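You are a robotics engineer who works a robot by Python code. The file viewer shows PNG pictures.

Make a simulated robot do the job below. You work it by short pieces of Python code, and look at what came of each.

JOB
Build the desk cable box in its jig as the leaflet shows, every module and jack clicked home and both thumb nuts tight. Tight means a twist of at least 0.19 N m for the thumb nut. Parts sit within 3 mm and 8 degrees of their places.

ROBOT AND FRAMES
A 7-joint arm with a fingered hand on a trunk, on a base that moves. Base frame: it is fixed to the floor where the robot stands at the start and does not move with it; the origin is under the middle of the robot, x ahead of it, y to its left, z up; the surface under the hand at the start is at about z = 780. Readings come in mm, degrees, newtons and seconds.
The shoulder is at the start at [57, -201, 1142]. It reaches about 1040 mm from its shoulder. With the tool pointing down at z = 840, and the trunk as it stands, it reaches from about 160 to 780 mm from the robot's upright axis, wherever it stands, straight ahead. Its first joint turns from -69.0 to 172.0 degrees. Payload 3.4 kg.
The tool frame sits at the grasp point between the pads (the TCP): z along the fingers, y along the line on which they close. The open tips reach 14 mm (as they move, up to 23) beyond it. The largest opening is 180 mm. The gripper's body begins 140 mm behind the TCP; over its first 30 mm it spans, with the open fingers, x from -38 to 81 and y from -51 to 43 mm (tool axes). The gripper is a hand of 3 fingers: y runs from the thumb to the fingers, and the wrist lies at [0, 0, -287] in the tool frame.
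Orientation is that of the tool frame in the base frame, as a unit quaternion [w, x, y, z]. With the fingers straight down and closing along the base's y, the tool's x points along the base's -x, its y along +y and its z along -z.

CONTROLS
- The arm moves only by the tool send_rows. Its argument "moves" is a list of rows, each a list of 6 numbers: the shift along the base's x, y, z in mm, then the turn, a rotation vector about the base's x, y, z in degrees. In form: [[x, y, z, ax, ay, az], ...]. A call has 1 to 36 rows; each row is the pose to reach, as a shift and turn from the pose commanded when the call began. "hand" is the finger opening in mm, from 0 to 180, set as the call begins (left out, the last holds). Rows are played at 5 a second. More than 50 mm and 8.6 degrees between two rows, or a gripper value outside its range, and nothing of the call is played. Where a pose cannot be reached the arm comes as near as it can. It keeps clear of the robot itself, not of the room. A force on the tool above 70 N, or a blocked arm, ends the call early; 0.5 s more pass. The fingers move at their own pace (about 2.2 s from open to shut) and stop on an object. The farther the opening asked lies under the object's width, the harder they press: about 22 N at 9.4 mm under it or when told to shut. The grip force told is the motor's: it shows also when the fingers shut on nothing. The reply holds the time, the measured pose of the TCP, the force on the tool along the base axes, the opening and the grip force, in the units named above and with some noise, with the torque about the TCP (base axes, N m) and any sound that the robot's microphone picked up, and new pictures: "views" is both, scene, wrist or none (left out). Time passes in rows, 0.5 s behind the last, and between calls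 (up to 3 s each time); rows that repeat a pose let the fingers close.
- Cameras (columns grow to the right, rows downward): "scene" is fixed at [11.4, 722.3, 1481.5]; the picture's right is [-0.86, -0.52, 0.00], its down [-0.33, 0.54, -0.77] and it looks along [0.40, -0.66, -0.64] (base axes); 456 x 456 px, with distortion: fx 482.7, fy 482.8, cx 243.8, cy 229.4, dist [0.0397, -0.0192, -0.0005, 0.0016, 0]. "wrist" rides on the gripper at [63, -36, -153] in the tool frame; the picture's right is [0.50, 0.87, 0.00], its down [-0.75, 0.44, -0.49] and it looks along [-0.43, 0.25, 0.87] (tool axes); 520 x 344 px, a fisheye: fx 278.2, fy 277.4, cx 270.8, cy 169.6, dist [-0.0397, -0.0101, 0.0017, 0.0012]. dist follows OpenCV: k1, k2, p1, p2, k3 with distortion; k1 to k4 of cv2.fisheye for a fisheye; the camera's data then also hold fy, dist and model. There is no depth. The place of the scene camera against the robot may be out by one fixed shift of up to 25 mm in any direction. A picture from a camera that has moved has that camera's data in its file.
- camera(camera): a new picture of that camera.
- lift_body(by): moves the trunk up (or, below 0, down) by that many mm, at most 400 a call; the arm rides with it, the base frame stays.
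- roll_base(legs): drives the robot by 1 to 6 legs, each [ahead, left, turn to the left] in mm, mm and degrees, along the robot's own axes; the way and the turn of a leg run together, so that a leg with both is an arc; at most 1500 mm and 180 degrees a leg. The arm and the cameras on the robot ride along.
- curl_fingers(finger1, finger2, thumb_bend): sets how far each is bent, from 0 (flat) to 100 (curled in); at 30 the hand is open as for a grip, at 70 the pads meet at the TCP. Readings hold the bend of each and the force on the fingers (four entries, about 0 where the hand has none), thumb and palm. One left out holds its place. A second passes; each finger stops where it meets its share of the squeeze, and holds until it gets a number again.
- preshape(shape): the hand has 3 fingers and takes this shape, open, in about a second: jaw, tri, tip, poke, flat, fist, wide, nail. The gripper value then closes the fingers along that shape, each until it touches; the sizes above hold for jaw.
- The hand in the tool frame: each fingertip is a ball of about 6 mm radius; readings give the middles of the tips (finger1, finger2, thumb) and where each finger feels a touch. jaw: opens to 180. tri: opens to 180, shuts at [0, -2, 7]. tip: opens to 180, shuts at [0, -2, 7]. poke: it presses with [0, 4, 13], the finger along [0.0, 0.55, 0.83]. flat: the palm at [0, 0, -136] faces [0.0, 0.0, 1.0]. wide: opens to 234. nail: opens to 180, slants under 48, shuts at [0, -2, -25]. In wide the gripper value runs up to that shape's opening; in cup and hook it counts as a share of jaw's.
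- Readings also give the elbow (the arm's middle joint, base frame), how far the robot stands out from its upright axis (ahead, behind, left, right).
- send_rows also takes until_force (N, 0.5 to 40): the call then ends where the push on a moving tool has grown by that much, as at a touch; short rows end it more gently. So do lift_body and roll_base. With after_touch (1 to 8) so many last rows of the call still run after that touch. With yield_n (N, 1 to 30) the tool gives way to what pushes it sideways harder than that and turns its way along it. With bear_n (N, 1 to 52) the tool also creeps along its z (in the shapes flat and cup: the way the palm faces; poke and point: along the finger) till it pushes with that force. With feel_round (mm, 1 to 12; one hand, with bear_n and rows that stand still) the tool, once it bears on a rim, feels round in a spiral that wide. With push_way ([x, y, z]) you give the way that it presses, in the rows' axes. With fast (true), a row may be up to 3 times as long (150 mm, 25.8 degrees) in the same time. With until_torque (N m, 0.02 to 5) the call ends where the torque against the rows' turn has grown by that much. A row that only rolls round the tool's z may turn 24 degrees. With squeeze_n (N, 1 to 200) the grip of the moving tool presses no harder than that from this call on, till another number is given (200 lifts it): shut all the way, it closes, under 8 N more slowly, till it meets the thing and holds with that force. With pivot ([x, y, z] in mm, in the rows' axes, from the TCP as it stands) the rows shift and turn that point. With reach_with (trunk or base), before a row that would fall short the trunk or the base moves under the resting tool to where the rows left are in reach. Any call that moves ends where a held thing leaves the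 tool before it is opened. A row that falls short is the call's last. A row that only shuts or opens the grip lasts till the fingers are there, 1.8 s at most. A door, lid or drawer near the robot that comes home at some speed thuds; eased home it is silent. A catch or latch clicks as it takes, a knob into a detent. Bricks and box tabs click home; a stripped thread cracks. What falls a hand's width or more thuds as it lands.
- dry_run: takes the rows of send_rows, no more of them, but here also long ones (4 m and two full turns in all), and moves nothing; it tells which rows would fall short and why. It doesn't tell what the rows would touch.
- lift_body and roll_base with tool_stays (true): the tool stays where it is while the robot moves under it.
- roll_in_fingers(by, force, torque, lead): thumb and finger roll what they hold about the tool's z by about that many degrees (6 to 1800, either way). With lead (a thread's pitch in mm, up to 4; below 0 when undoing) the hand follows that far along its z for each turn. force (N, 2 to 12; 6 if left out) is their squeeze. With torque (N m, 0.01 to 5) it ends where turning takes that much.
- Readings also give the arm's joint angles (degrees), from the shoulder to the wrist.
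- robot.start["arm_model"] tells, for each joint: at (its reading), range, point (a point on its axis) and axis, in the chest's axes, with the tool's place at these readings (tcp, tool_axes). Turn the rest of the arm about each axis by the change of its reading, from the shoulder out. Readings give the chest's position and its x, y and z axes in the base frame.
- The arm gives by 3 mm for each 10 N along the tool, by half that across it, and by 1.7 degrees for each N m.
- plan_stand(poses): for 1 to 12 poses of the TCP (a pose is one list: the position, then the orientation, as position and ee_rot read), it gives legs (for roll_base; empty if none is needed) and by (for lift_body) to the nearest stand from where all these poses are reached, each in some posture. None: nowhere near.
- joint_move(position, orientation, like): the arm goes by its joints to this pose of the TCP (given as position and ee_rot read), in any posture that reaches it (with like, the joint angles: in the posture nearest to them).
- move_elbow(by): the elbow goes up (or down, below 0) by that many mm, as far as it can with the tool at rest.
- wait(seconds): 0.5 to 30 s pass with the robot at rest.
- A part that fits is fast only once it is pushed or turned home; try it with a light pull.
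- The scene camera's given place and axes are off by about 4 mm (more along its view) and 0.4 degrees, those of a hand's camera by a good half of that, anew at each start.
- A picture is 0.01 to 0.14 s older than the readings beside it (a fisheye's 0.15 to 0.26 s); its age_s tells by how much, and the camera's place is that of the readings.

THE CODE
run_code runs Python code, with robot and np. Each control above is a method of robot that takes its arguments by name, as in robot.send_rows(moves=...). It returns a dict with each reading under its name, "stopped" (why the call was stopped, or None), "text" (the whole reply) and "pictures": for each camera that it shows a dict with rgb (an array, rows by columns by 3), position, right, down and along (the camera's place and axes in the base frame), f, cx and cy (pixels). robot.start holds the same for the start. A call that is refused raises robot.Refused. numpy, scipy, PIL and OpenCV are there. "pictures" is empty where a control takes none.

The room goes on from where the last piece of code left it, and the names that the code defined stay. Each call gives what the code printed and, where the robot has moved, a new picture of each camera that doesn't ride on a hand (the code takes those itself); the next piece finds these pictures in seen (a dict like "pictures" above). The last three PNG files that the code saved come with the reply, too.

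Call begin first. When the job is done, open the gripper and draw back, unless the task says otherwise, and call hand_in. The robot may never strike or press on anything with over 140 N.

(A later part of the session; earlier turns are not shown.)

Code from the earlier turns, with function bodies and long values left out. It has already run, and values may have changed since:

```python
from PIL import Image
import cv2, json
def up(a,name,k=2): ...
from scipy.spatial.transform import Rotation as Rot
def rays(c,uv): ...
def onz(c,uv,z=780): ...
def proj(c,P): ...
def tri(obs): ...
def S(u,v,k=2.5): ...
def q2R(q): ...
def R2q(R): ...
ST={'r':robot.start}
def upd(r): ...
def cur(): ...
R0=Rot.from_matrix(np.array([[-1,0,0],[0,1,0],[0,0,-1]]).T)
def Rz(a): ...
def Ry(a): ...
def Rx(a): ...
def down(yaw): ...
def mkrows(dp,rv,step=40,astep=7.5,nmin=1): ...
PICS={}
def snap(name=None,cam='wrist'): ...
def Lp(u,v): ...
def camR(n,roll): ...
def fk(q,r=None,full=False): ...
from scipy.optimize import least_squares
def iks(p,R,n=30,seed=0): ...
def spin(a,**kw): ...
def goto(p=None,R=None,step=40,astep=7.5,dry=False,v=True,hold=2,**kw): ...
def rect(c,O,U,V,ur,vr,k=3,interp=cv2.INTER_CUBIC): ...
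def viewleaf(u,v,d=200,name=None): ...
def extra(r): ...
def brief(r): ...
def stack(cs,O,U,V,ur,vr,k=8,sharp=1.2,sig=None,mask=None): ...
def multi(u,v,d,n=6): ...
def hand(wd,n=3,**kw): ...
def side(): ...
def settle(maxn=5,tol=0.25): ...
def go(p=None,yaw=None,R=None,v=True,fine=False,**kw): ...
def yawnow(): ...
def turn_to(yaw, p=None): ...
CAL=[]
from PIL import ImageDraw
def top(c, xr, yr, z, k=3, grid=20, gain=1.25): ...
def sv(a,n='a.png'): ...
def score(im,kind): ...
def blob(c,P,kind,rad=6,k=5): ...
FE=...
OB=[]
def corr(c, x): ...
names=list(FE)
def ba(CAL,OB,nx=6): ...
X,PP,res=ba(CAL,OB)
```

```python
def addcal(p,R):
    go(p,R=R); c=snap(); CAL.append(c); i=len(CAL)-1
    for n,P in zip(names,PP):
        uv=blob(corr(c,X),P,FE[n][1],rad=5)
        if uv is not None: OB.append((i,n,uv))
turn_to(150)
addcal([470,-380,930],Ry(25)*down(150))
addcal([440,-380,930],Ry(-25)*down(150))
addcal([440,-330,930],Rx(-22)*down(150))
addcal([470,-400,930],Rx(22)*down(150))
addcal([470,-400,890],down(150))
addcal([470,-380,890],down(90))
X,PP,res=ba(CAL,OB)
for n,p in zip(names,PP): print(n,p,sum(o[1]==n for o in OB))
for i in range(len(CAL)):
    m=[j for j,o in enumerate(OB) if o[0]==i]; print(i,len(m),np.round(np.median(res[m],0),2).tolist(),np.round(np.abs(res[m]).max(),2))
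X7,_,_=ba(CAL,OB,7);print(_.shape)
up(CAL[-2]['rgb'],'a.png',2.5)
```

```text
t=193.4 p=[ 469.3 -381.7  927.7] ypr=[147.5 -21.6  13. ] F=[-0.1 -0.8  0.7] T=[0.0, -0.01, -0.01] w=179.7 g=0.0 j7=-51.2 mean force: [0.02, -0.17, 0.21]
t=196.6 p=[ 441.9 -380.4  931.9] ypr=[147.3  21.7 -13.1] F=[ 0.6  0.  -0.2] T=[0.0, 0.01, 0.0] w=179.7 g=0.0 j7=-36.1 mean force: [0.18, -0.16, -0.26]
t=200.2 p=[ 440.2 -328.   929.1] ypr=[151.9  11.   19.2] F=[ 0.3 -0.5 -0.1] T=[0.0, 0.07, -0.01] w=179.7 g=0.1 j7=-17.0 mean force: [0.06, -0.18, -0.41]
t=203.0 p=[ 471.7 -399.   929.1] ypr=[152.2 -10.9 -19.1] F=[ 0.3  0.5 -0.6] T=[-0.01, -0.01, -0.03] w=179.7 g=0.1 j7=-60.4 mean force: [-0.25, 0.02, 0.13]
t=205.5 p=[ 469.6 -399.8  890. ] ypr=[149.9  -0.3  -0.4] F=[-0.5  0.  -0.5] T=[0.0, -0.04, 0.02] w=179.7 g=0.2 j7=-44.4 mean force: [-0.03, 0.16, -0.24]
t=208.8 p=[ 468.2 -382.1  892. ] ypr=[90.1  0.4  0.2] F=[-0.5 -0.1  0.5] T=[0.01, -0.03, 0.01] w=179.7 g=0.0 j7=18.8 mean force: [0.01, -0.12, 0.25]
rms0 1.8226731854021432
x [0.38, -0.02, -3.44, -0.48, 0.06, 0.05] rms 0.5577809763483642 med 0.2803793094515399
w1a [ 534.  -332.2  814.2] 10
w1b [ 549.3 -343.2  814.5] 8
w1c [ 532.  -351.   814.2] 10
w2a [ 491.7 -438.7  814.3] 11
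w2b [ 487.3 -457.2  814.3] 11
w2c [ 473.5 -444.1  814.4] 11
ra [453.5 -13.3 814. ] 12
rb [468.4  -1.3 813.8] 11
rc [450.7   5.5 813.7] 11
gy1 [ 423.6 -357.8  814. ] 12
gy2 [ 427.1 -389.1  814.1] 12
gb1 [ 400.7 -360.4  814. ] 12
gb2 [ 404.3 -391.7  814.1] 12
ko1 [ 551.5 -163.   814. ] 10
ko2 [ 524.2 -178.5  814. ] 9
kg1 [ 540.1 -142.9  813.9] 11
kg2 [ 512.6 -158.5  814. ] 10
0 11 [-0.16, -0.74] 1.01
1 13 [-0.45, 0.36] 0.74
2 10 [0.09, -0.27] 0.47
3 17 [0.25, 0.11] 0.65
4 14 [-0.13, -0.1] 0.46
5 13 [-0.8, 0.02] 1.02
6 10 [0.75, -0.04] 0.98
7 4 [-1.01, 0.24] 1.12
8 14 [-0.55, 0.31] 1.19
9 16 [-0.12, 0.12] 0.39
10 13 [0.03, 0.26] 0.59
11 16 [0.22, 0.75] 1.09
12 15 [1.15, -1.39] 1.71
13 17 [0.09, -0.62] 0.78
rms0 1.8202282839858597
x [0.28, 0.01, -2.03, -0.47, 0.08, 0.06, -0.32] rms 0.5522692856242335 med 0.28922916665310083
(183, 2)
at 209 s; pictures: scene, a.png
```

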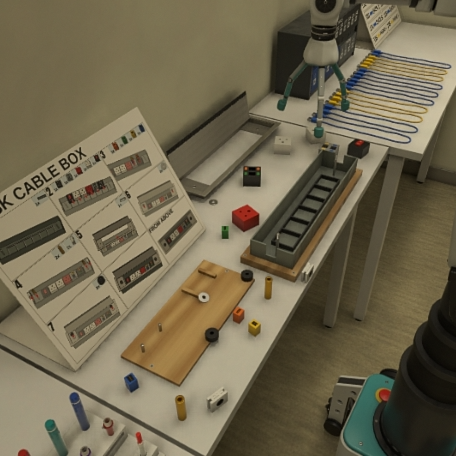

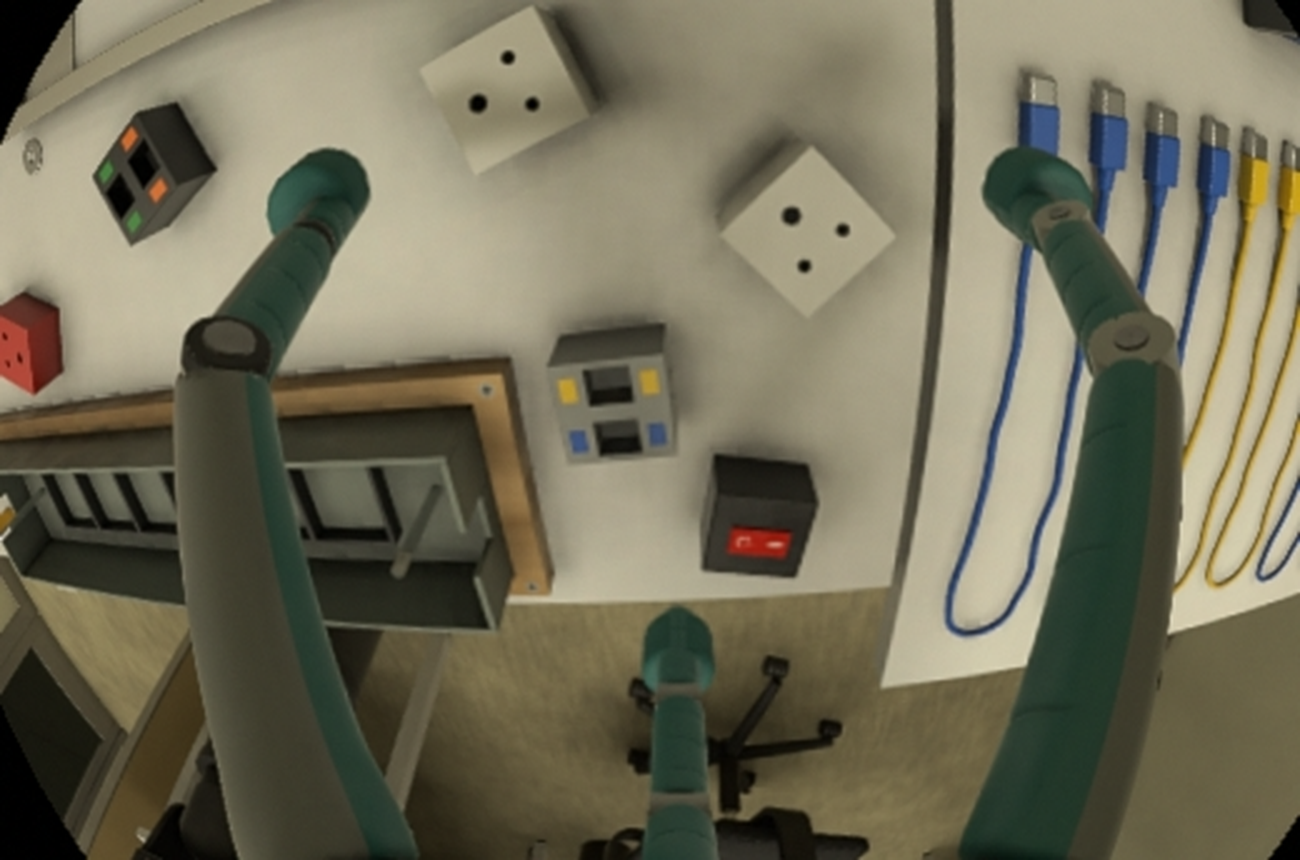

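```python
XC=X.copy()
def snap(name=None,cam='wrist'):
    r=robot.camera(camera=cam); c=r['pictures'][cam]
    if cam=='wrist': c=corr(c,XC)
    c['tcp']=cur()
    if name: PICS[name]=c
    return c
def crop(c,P,half=60,k=6,gain=1.3,marks=None,lines=None):
    uv=proj(c,P)[0]; u0=int(uv[0]-half);v0=int(uv[1]-half)
    M=np.array([[1/k,0,u0],[0,1/k,v0]],np.float32)
    im=cv2.warpAffine(c['rgb'],M,(2*half*k,2*half*k),flags=cv2.INTER_CUBIC+cv2.WARP_INVERSE_MAP)
    im=np.clip(im*gain,0,255).astype(np.uint8)
    for L in (lines or []):
        L=np.array(L,float); pts=np.concatenate([np.linspace(L[i],L[i+1],12) for i in range(len(L)-1)])
        q=(proj(c,pts)-[u0,v0])*k
        cv2.polylines(im,[np.round(q*16).astype(np.int32)],False,(255,0,255),1,cv2.LINE_AA,4)
    for m in (marks if marks is not None else []):
        q=(proj(c,m)[0]-[u0,v0])*k; cv2.circle(im,tuple(np.round(q*16).astype(int).tolist()),40,(0,255,255),1,cv2.LINE_AA,4)
    c['crop']=(u0,v0,k)
    return im
def cp(c,u,v):
    u0,v0,k=c['crop']; return (c,(u0+u/k,v0+v/k))
go([420,-270,905],150); T1=snap()
go([330,-270,905],150); T2=snap()
turn_to(240); go([357,-230,905],240); T3=snap()
P=[357,-270,820]
sv(crop(T1,P,100,6),'a.png'); sv(crop(T2,P,100,6),'b.png'); sv(crop(T3,P,100,6),'c.png')
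```

```text
t=212.2 p=[ 417.7 -270.3  902.9] ypr=[149.6  -0.2   0.1] F=[-0.5  0.1 -0.1] T=[0.02, 0.01, -0.01] w=179.7 g=0.1 j7=-20.9 mean force: [-0.06, 0.24, 0.23]
t=214.5 p=[ 330.3 -268.4  907.2] ypr=[150.1   0.   -0.4] F=[-0.4  0.7  0. ] T=[0.03, 0.0, -0.01] w=179.7 g=0.1 j7=-16.3 mean force: [-0.37, -0.39, 0.42]
t=219.5 p=[ 358.2 -232.2  906.5] ypr=[-120.2    0.     0. ] F=[ 0.  1. -1.] T=[-0.01, 0.01, 0.0] w=179.7 g=0.0 j7=-100.4 mean force: [0.36, 0.05, -0.25]
at 219 s; pictures: scene, a.png, b.png, c.png
```

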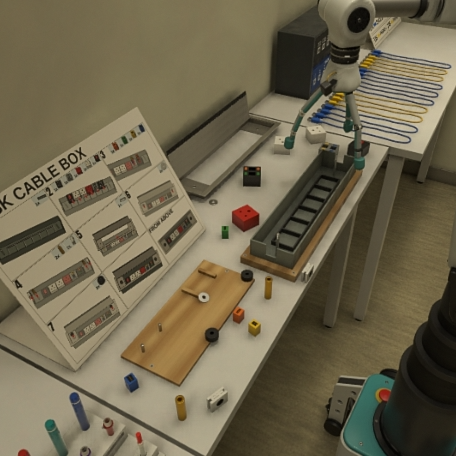

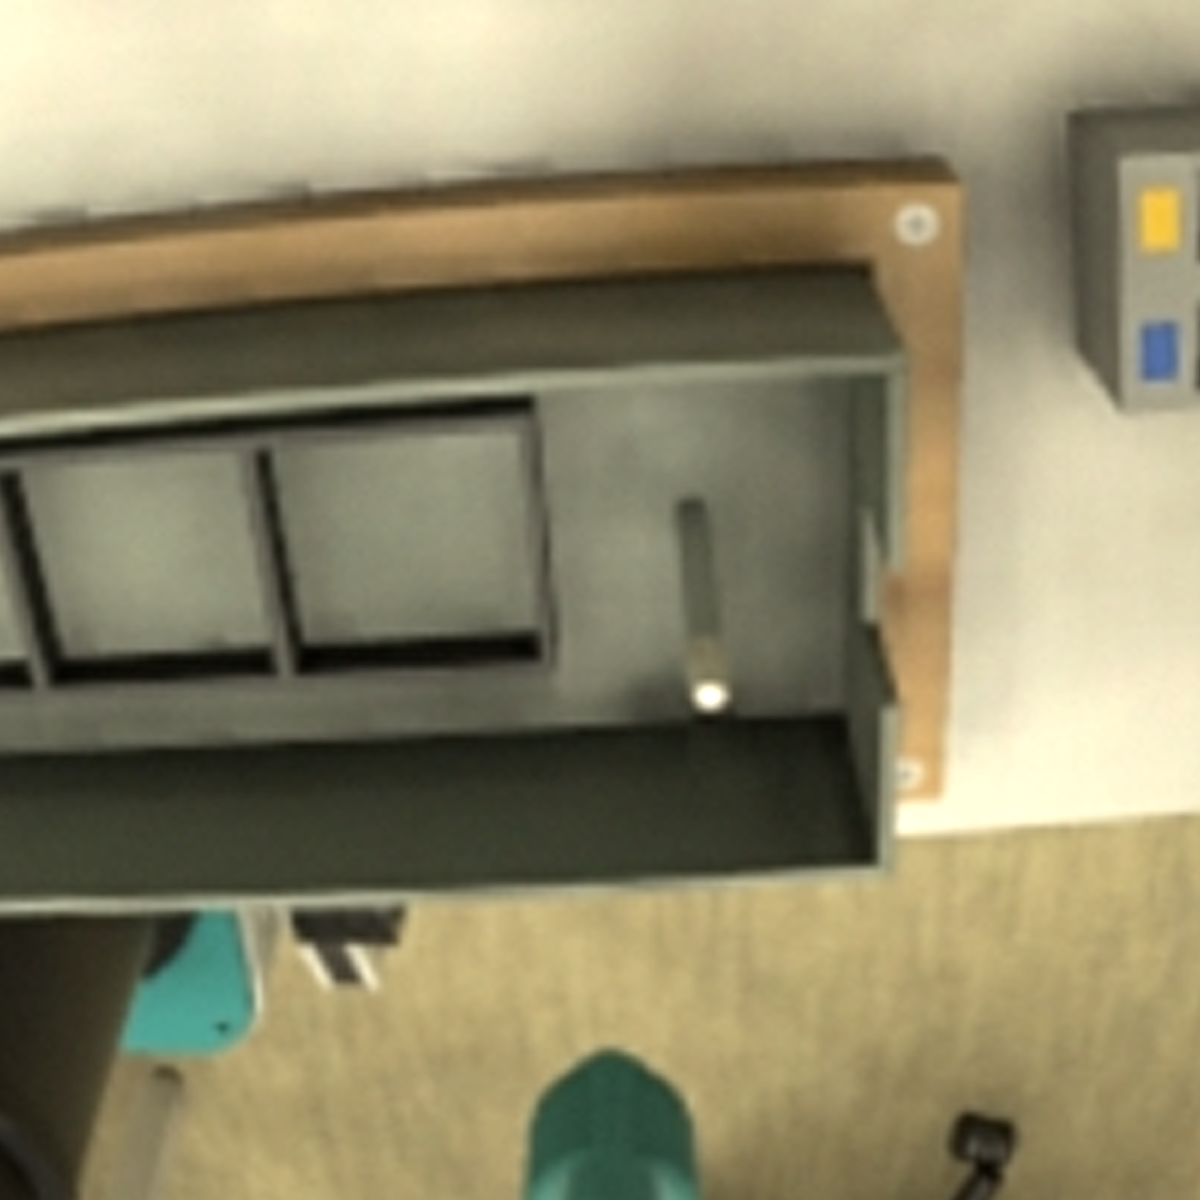

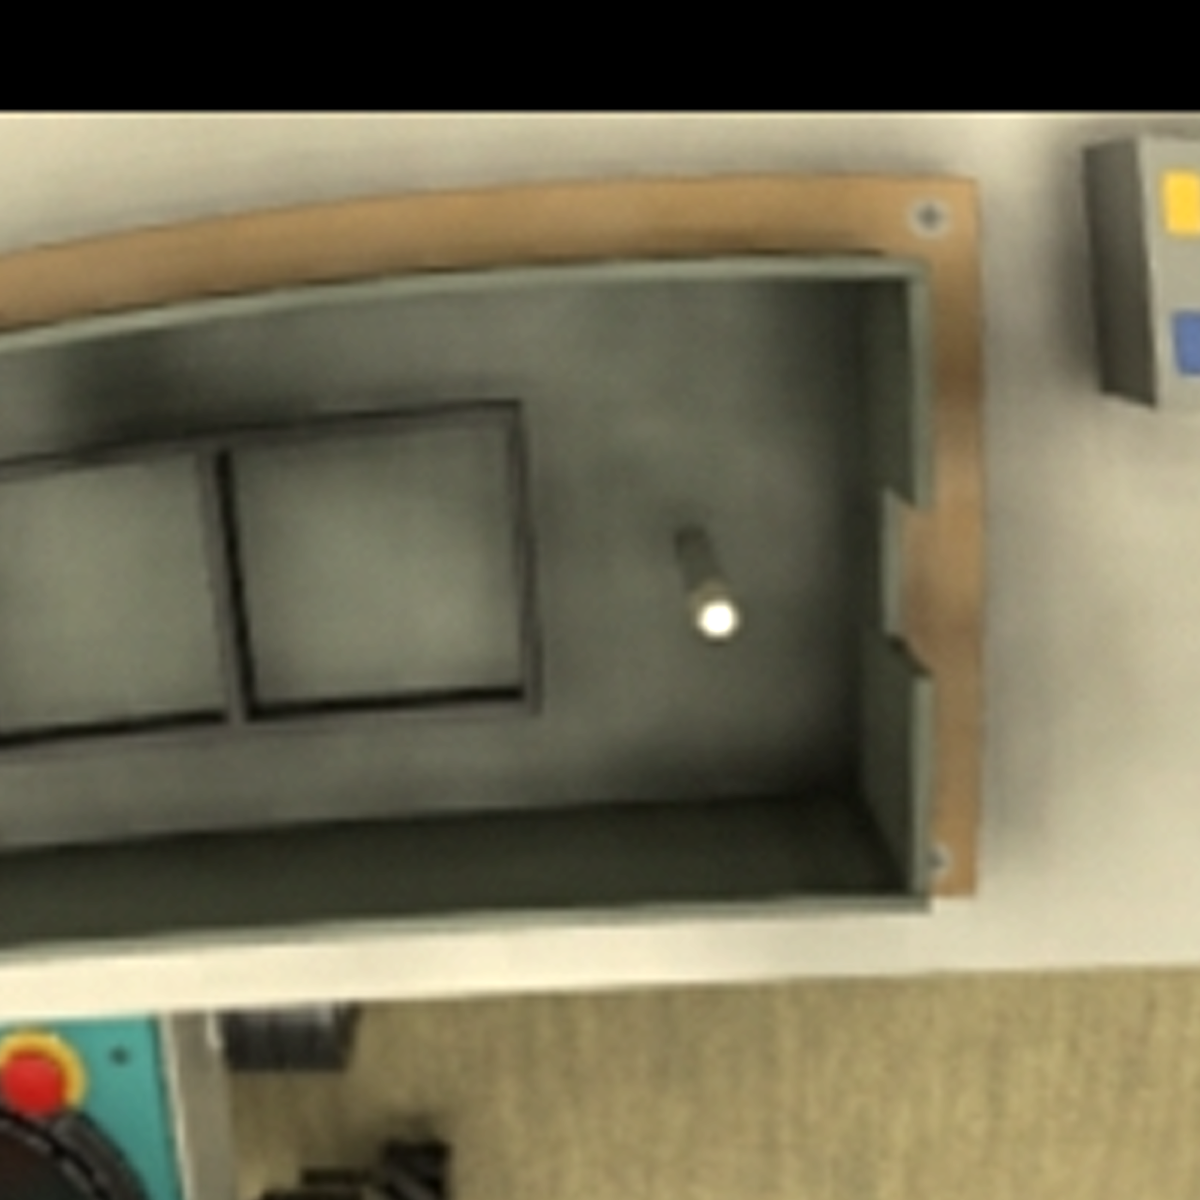

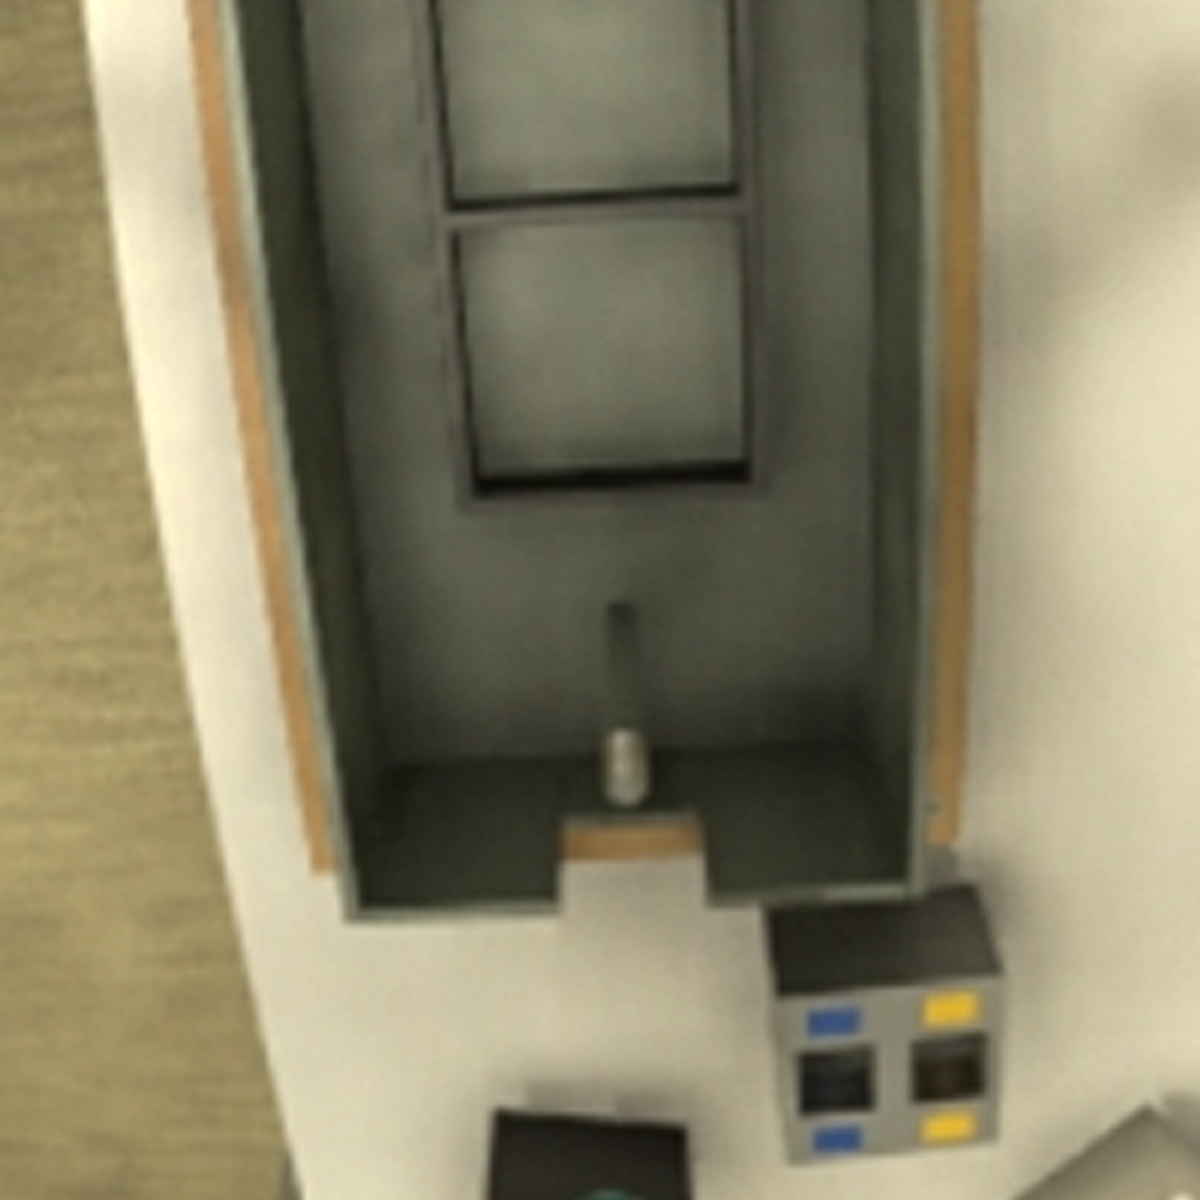

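```python
def t3(n,*uv):
    p,r=tri([cp(c,*q) for c,q in zip((T1,T2,T3),uv) if q]); print(n,p,r); return p
t3('rim far outer',(906,354),(928,259),(924,897))
t3('rim near outer',(891,874),(931,911),(346,922))
t3('notch far top inner',(888,575),(913,505),(707,897))
t3('notch near top inner',(882,706),(916,676),(558,905))
t3('notch near bottom inner',(864,620),(886,637),(564,818))
t3('notch far bottom inner',(864,508),(886,490),(697,812))
t3('stud tip',(709,694),(717,619),(626,792))
t3('stud base',(691,508),(690,538),(621,611))
t3('floor corner near',(845,715),(858,790),(385,763))
t3('jig far corner',(962,183),(977,180),(957,844))
t3('jig near corner',(941,797),(975,895),(313,872))
t3('screw',(916,224),(930,216),None)
t3('pocket near right top',(539,657),(524,700),(474,496))
t3('pocket near left top',(297,672),(247,719),(451,234))
t3('pocket near right bottom',(535,633),(520,688),(480,477))
t3('pocket5 near right top',(277,675),(226,721),(448,213))
t3('pocket far left top',(268,450),(230,452),(742,215))
t3('pocket far right top',(523,431),(506,420),(752,482))
```

```text
rim far outer [ 409.6 -312.7  841. ] [0.5 0.7 0.3]
rim near outer [ 314.1 -318.7  838.9] [0.2 0.3 0.1]
notch far top inner [ 374.2 -312.2  841. ] [0.9 1.3 0.6]
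notch near top inner [ 350.  -313.7  840.6] [0.3 0.8 0.6]
notch near bottom inner [ 350.  -314.1  813.7] [0.6 0.7 0.1]
notch far bottom inner [ 373.2 -312.1  815.9] [0.9 0.7 0.4]
stud tip [ 360.4 -285.   852.8] [0.7 0.7 0.1]
stud base [ 360.4 -284.8  790.6] [1.  1.1 0.4]
floor corner near [ 316.4 -315.2  792. ] [1.2 1.7 0.9]
jig far corner [ 424.2 -327.8  801.4] [0.4 0.8 0.6]
jig near corner [ 301.1 -335.2  799.3] [0.4 0.6 0.3]
screw [ 417.7 -320.   803.5] [0.6 0.6]
pocket near right top [ 335.6 -257.8  802. ] [0.5 0.6 0.3]
pocket near left top [ 333.4 -212.6  803. ] [1.  1.1 0.2]
pocket near right bottom [ 336.1 -256.9  794.8] [0.5 0.7 0.4]
pocket5 near right top [ 333.1 -209.   803.5] [0.9 1.  0.3]
pocket far left top [ 378.3 -211.1  801.2] [1.7 0.4 1.3]
pocket far right top [ 381.7 -255.6  803.4] [1.4 1.  0.5]
at 219 s; pictures: none, as the robot has not moved
```

```python
turn_to(150)
go([400,30,905],150); T4=snap()
go([310,30,905],150); T5=snap()
turn_to(60); go([338,-10,905],60); T6=snap()
P=[338,40,820]
sv(crop(T4,P,100,6),'a.png'); sv(crop(T5,P,100,6),'b.png'); sv(crop(T6,P,100,6),'c.png')
```

```text
t=225.8 p=[401.4  28.1 904.5] ypr=[150.   -0.1   0.1] F=[0.  0.4 0.1] T=[0.02, 0.01, -0.03] w=179.7 g=0.1 j7=19.0 mean force: [0.1, 0.15, 0.14]
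t=228.0 p=[309.1  33.8 904.2] ypr=[149.9  -0.1   0. ] F=[-1.2 -0.3  0. ] T=[-0.01, 0.0, 0.0] w=179.7 g=0.1 j7=34.5 mean force: [0.16, -0.29, 0.02]
t=233.6 p=[339.   -7.2 904.8] ypr=[60.  -0.1 -0.1] F=[ 0.6 -0.4  0.4] T=[-0.01, -0.04, -0.01] w=179.7 g=0.0 j7=115.7 mean force: [0.15, 0.29, -0.11]
at 234 s; pictures: scene, a.png, b.png, c.png
```

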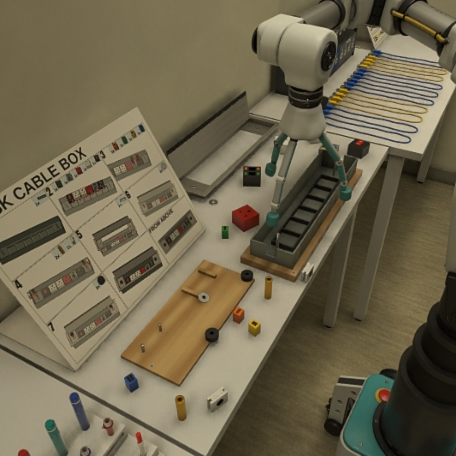

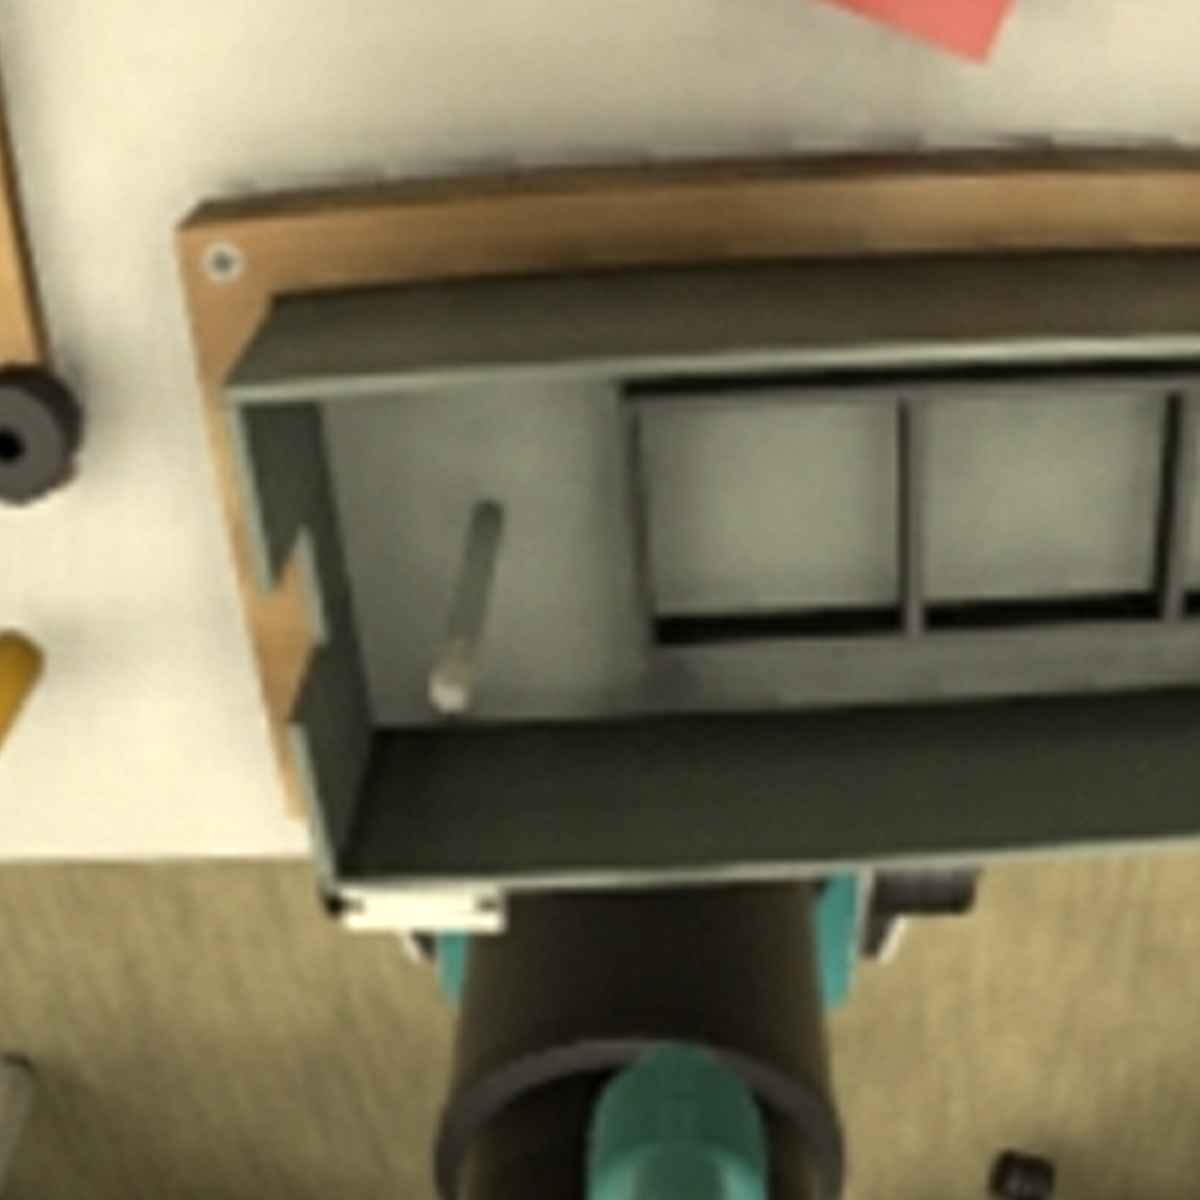

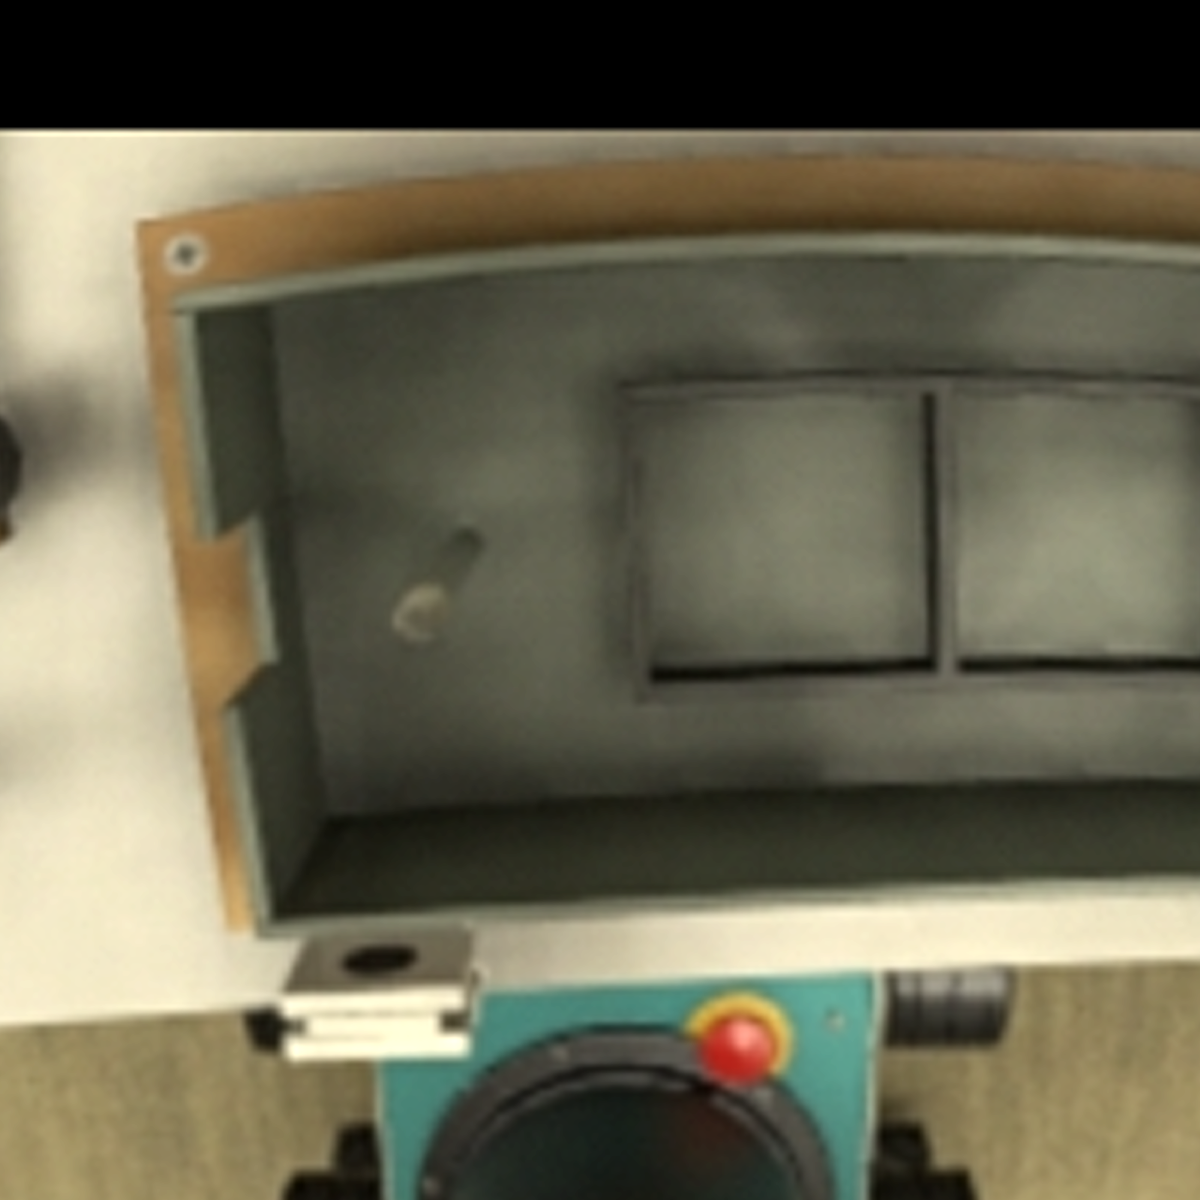

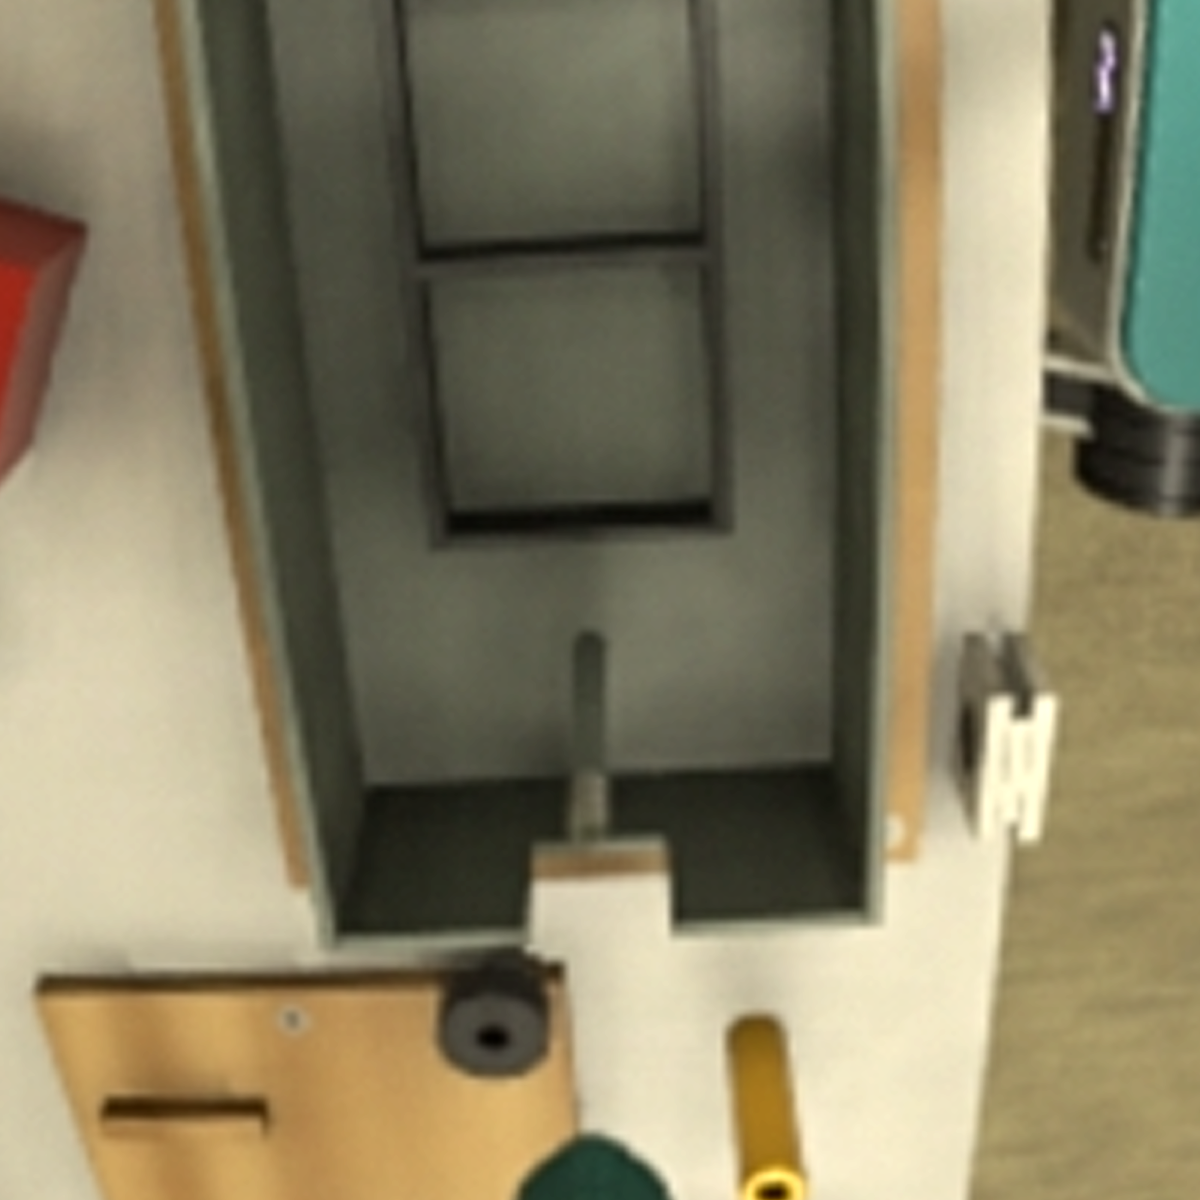

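```python
def t3(n,*uv):
    p,r=tri([cp(c,*q) for c,q in zip((T4,T5,T6),uv) if q]); print(n,p,r); return p
t3('rim far outer',(221,384),(172,295),(322,951))
t3('rim near outer',(331,888),(256,937),(881,924))
t3('notch far top inner',(272,588),(217,535),(526,933))
t3('notch near top inner',(301,722),(240,702),(672,924))
t3('notch near bottom inner',(329,640),(277,659),(665,838))
t3('notch far bottom inner',(306,527),(260,513),(535,842))
t3('stud tip',(449,689),(416,618),(589,838))
t3('stud base',(489,512),(467,541),(589,641))
t3('floor corner near',(373,730),(328,816),(833,763))
t3('jig far corner',(176,230),(137,223),(291,888))
t3('jig near corner',(287,818),(228,930),(915,859))
t3('pocket near left top',(659,646),(652,683),(712,523))
t3('pocket near left bot',(655,620),(650,667),(709,501))
t3('pocket near right top',(903,633),(937,672),(705,262))
t3('pocket2 near left top',(924,632),(958,671),(703,244))
t3('pocket far right top',(907,400),(934,392),(426,281))
t3('grom a',(503,931),(468,1056),(1055,694))
t3('grom b',(343,930),(288,1059),(1035,838))
t3('grom c',(503,886),(470,984),(990,697))
t3('grom d',(340,892),(285,993),(980,839))
t3('grom bot',None,(475,928),(968,635))
```

```text
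rim far outer [386.5  95.5 840.2] [0.8 0.6 0.7]
rim near outer [291.5  89.9 839.7] [1.4 1.4 1.1]
notch far top inner [351.7  91.6 839.4] [0.5 0.8 1. ]
notch near top inner [327.1  89.7 839.7] [0.5 1.2 1. ]
notch near bottom inner [327.4  89.7 814.3] [0.7 1.2 0.9]
notch far bottom inner [350.6  90.7 815. ] [0.7 1.3 0.7]
stud tip [341.   62.9 852. ] [0.7 0.7 1.2]
stud base [340.9  62.4 790.7] [0.6 1.3 0.7]
floor corner near [294.   87.9 792.5] [0.7 1.2 0.6]
jig far corner [399.5 111.9 800.9] [0.5 0.9 0.4]
jig near corner [276.6 106.3 799.1] [0.4 0.5 0.3]
pocket near left top [319.9  32.1 804.1] [1.  1.  0.6]
pocket near left bot [319.8  32.6 794.1] [0.7 1.2 0.6]
pocket near right top [321.9 -12.9 802.4] [0.5 0.9 0.4]
pocket2 near left top [322.5 -16.3 803.2] [0.7 1.  0.5]
pocket far right top [367.4 -10.4 802.2] [0.6 1.2 1.2]
grom a [256.5  63.3 809.2] [0.8 1.1 0.4]
grom b [255.6  95.5 808.4] [0.9 0.9 0.6]
grom c [270.   62.3 811.2] [0.8 1.5 0.8]
grom d [267.7  94.4 810. ] [1.3 2.  1. ]
grom bot [267.7  65.6 780.2] [1.1 1.1]
at 234 s; pictures: none, as the robot has not moved
```

```python
TO=np.array([350.5,-111.4,0]); TA=3.2
TX=Rz(TA).apply([1,0,0]); TY=Rz(TA).apply([0,1,0]); EZ=np.array([0,0,1.])
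def T(u,v,z): return TO+u*TX+v*TY+z*EZ
def toT(p):
    d=np.array(p)-TO; return np.array([d@TX,d@TY,d[2]])
def rel(dp,step=5,hold=0,rv=(0,0,0),v=True,**kw):
    rows=mkrows(np.array(dp,float),np.array(rv,float),step); rows+= [rows[-1]]*hold
    r=upd(robot.send_rows(moves=rows,**kw))
    if v: print(brief(r).split('joints allow')[0],r['finger forces'])
    return r
turn_to(183.2); hand(54)
go(T(0,24.5,870),183.2,fine=True)
r=rel([0,0,-50],step=3,until_force=3); print(r['text'])
c=snap(); up(c['rgb'],'a.png',2.5)
```

```text
t=245.9 p=[351.  -84.7 869.7] ypr=[-176.8   -0.1   -0.3] F=[ 0.3 -0.2 -0.2] T=[-0.02, 0.02, -0.02] w=54.5 g=0.0 j7=-18.5 mean force: [0.17, -0.2, 0.24]
t=249.5 p=[347.7 -84.9 831.2] ypr=[-176.9   -0.1   -0.3] F=[-2.4  0.4  1.5] T=[0.0, -0.04, -0.01] w=53.9 g=0.1 j7=-18.4 stop=stopped in row 15: the force on the tool changed by as much as was asked; the commanded pose now lies on the row's line, as far along as the tool got touch: [[44.4, 23.3, -7.2], -, -] |  [2.1, 0.4, 0.0, 0.1, 0.0, 0.0]
time_s: 249.5
position: [347.7, -84.9, 831.2]
ee_rot: [-0.003, 1.0, 0.027, -0.001]
force: [-2.4, 0.4, 1.5]
torque: [0.0, -0.04, -0.01]
gripper_width: 53.9
grasp_force: 0.1
shape: jaw
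bend: [59.0, 58.0, 58.0]
finger forces: [2.1, 0.4, 0.0, 0.1, 0.0, 0.0]
fingertips: [[27.0, 15.2, 6.6], [-28.2, 15.5, 6.7], [0.4, -32.5, 6.8]]
touch: [[44.4, 23.3, -7.2], -, -]
joint angles: [92.8, 50.7, -92.3, 125.1, -94.7, 87.1, -18.4]
elbow: [286.9, -432.2, 1139.3]
joints allow a turn about the tool's z of: [190.0, -150.0]
trunk travel left (down, up): [-265.0, 277.0]
robot x, y, heading: [-36.9, 43.6, 0.2]
stands out: [494.0, 280.0, 262.0, 552.0]
chest position: [-0.4, 40.0, 1157.6]
chest axes: [[0.994, 0.0023, -0.1092], [-0.0019, 1.0, 0.0041], [0.1092, -0.0039, 0.994]]
stopped in row 15: the force on the tool changed by as much as was asked; the commanded pose now lies on the row's line, as far along as the tool got
at 250 s; pictures: scene, a.png
```

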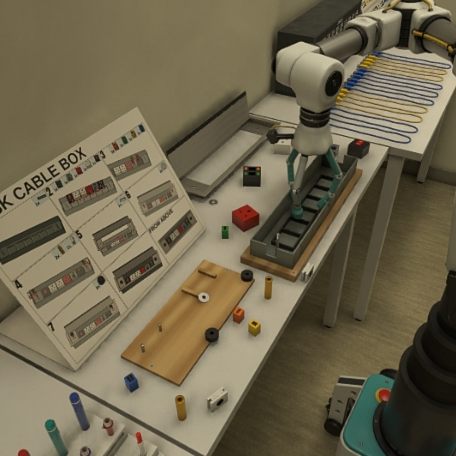

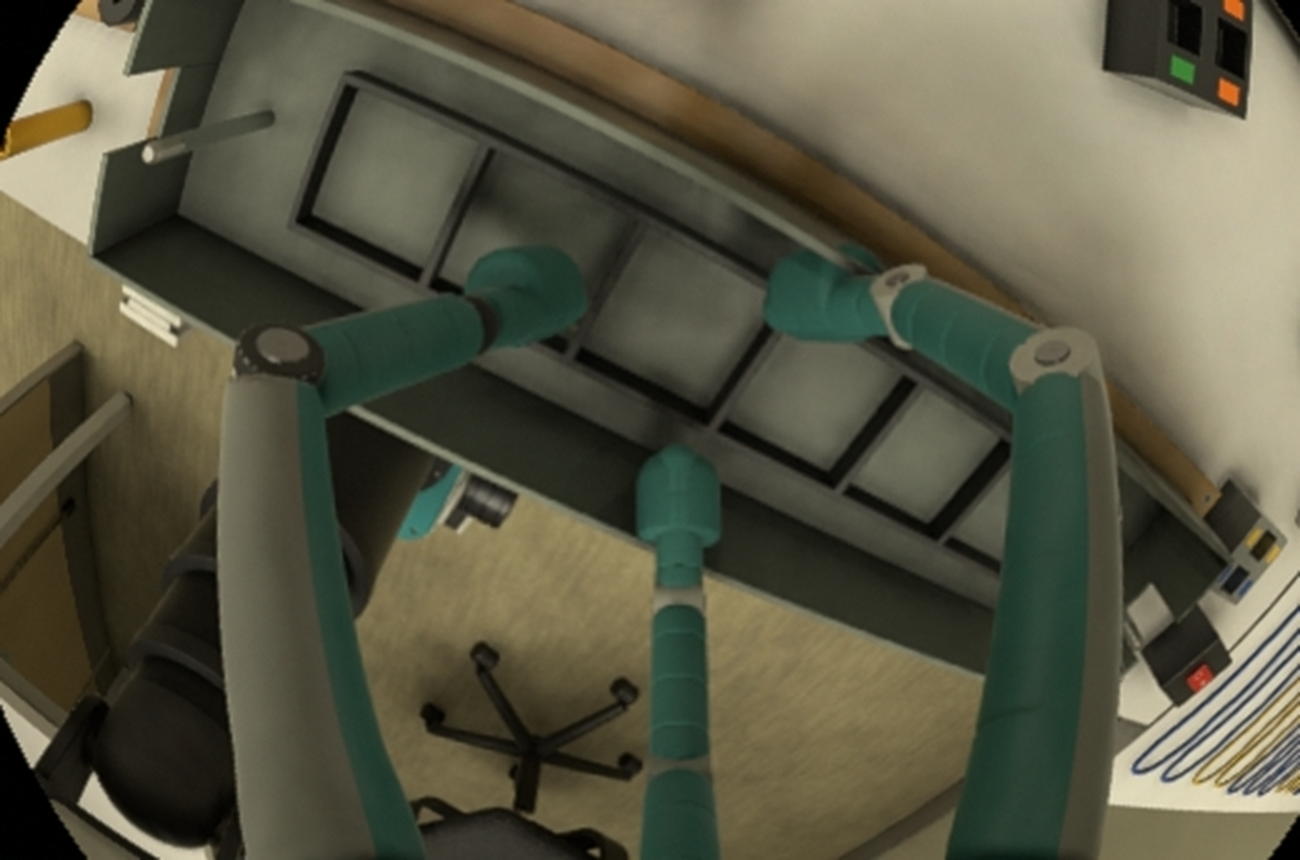

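```python
rel([0,0,45],step=10); hand(120); settle()
def patch(c,P,W=40,k=4):
    return cv2.cvtColor(rect(c,P,[1,0,0],[0,1,0],(-W,W),(-W,W),k),cv2.COLOR_RGB2GRAY).astype(np.float32)
def shift(g0,g,k=4):
    M=np.eye(2,3,dtype=np.float32)
    _,M=cv2.findTransformECC(g0,g,M,cv2.MOTION_TRANSLATION,(3,100,1e-6),None,5)
    return np.array([M[0,2],-M[1,2]])/k
Pp=T(0,24.5,798); g0=patch(snap(),Pp,35); p00=cur()[0]
np.set_printoptions(precision=2)
cmd=np.zeros(3)
for d in [(1,0,0)]*3+[(-1,0,0)]*4+[(0,1,0)]*3+[(0,-1,0)]*4+[(0,0,-10),(0,0,10),(0,0,0),(0,0,0)]:
    cmd+=d
    rel(d,v=False); p1=cur()[0]-p00-cmd; settle(); c=snap()
    print(cmd,'err now',p1,'settled',cur()[0]-p00-cmd,'hidden',-shift(g0,patch(c,Pp,35)))
np.set_printoptions(precision=1)
```

```text
t=251.1 p=[348.3 -86.8 875.1] ypr=[-176.9   -0.1   -0.3] F=[ 0.3 -0.3  0.3] T=[0.0, 0.0, 0.02] w=54.4 g=0.0 j7=-18.7  [0.1, 0.1, 0.0, 0.0, 0.0, 0.0]
[1. 0. 0.] err now [0.6 0.2 0.3] settled [0.6 0.2 0.4] hidden [ 0.51 -1.2 ]
[2. 0. 0.] err now [-0.3  0.2  0.4] settled [ 0.8 -0.1  0.1] hidden [-0.36  0.69]
[3. 0. 0.] err now [ 2.  -0.1  0.4] settled [1.9 0.  0.4] hidden [-0.28 -0.63]
[2. 0. 0.] err now [1.3 1.5 0.2] settled [1.2 1.5 0.1] hidden [-0.01  0.35]
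[1. 0. 0.] err now [-0.2 -0.3  0.7] settled [-0.1 -0.3  0.7] hidden [0.63 0.15]
[0. 0. 0.] err now [ 0.9 -0.3  0.7] settled [ 0.9 -0.3  0.7] hidden [0.64 0.11]
[-1.  0.  0.] err now [0.6 1.8 1.6] settled [1.1 1.9 1.5] hidden [-0.27  0.72]
[-1.  1.  0.] err now [1.1 1.  1.5] settled [0.4 1.1 1.1] hidden [-0.65  1.24]
[-1.  2.  0.] err now [1.6 3.2 1.2] settled [1.5 3.2 1.2] hidden [ 0.04 -1.29]
[-1.  3.  0.] err now [1.6 2.4 0.4] settled [1.5 2.5 0.3] hidden [-0.32  0.61]
[-1.  2.  0.] err now [1.2 1.7 0.5] settled [1.1 1.8 0.3] hidden [-0.01 -0.36]
[-1.  1.  0.] err now [0.  0.8 1.2] settled [-0.1  1.6  1.1] hidden [-0.77  0.89]
[-1.  0.  0.] err now [0.3 1.8 0.3] settled [0.4 1.7 0.3] hidden [ 0.18 -0.06]
[-1. -1.  0.] err now [0.3 2.6 0.3] settled [0.3 2.2 0.5] hidden [-0.74 -1.44]
[ -1.  -1. -10.] err now [1.5 2.  0.2] settled [1.6 2.1 0.2] hidden [0.38 0.33]
[-1. -1.  0.] err now [0.5 2.6 1. ] settled [0.5 2.4 1. ] hidden [0.66 1.14]
[-1. -1.  0.] err now [0.5 2.4 1. ] settled [0.5 2.4 1. ] hidden [0.67 1.14]
[-1. -1.  0.] err now [0.5 2.4 1. ] settled [0.5 2.4 1. ] hidden [0.67 1.16]
at 286 s; pictures: scene
```

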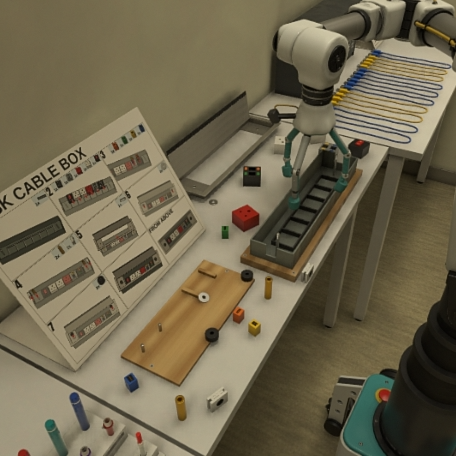

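```python
c0=snap(); g0=patch(c0,Pp,35); p00=cur()[0]
np.set_printoptions(precision=2)
cmd=np.zeros(3)
for d in [(1,0,0)]*3+[(-1,0,0)]*4+[(0,1,0)]*3+[(0,-1,0)]*4+[(0,0,-10),(0,0,10),(20,0,0),(-20,0,0),(0,20,0),(0,-20,0)]:
    cmd+=d
    rel(d,v=False); out=[]
    for j in range(2):
        upd(robot.wait(seconds=0.5 if j==0 else 1.5)); c=snap()
        cc=dict(c0); cc['rgb']=c['rgb']; cc['position']=c0['position']+cmd
        out.append(-shift(g0,patch(cc,Pp,35)))
    print(cmd,'true-cmd',out[0],out[1],'read-cmd',cur()[0]-p00-cmd)
np.set_printoptions(precision=1)
```

```text
[1. 0. 0.] true-cmd [-1.01 -0.01] [-1.   -0.01] read-cmd [-1.  0.  0.]
[2. 0. 0.] true-cmd [-0.91  0.13] [-0.94  0.11] read-cmd [-0.8 -0.8  0.4]
[3. 0. 0.] true-cmd [-1.36 -0.05] [-1.12 -0.12] read-cmd [ 0.5 -0.5 -1. ]
[2. 0. 0.] true-cmd [-1.05  0.04] [-1.01  0.02] read-cmd [-0.8 -1.3  0.2]
[1. 0. 0.] true-cmd [-0.96  0.14] [-0.92  0.14] read-cmd [-0.1  0.6 -0.4]
[0. 0. 0.] true-cmd [-0.83  0.34] [-0.81  0.33] read-cmd [-0.3  0.1 -0.2]
[-1.  0.  0.] true-cmd [-0.66  0.47] [-0.68  0.46] read-cmd [-1.  -0.1  0. ]
[-1.  1.  0.] true-cmd [-0.68 -0.53] [-0.68 -0.53] read-cmd [-1.  -1.1  0. ]
[-1.  2.  0.] true-cmd [-1.25  0.2 ] [-1.26  0.2 ] read-cmd [-0.4 -1.1  0.9]
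[-1.  3.  0.] true-cmd [-1.26 -0.14] [-1.28 -0.13] read-cmd [-0.7 -0.9  0.6]
[-1.  2.  0.] true-cmd [-1.14 -0.66] [-1.14 -0.66] read-cmd [-0.2 -1.2  0.9]
[-1.  1.  0.] true-cmd [-1.47 -0.29] [-1.   -0.53] read-cmd [-0.3 -1.6 -0.6]
[-1.  0.  0.] true-cmd [-0.78  0.1 ] [-0.79  0.1 ] read-cmd [ 0.  -0.3  0. ]
[-1. -1.  0.] true-cmd [-0.66 -0.41] [-0.66 -0.4 ] read-cmd [-0.4 -0.7  0.8]
[ -1.  -1. -10.] true-cmd [-1.49  0.25] [-1.03  0.12] read-cmd [-0.9 -1.5  0.6]
[-1. -1.  0.] true-cmd [-1.11  0.95] [-1.11  1.05] read-cmd [ 0.3  0.4 -0.1]
[19. -1.  0.] true-cmd [-1.29 -0.04] [-1.32 -0.06] read-cmd [-0.8  0.   1.2]
[-1. -1.  0.] true-cmd [-1.57 -0.53] [-1.58  0.16] read-cmd [-1.1 -0.2  0.7]
[-1. 19.  0.] true-cmd [-0.01 -0.61] [-0.05 -0.75] read-cmd [ 1.9 -0.8 -0.6]
[-1. -1.  0.] true-cmd [-1.27 -0.18] [-1.26 -0.12] read-cmd [-1.6 -1.  -1.1]
at 339 s; pictures: scene
```

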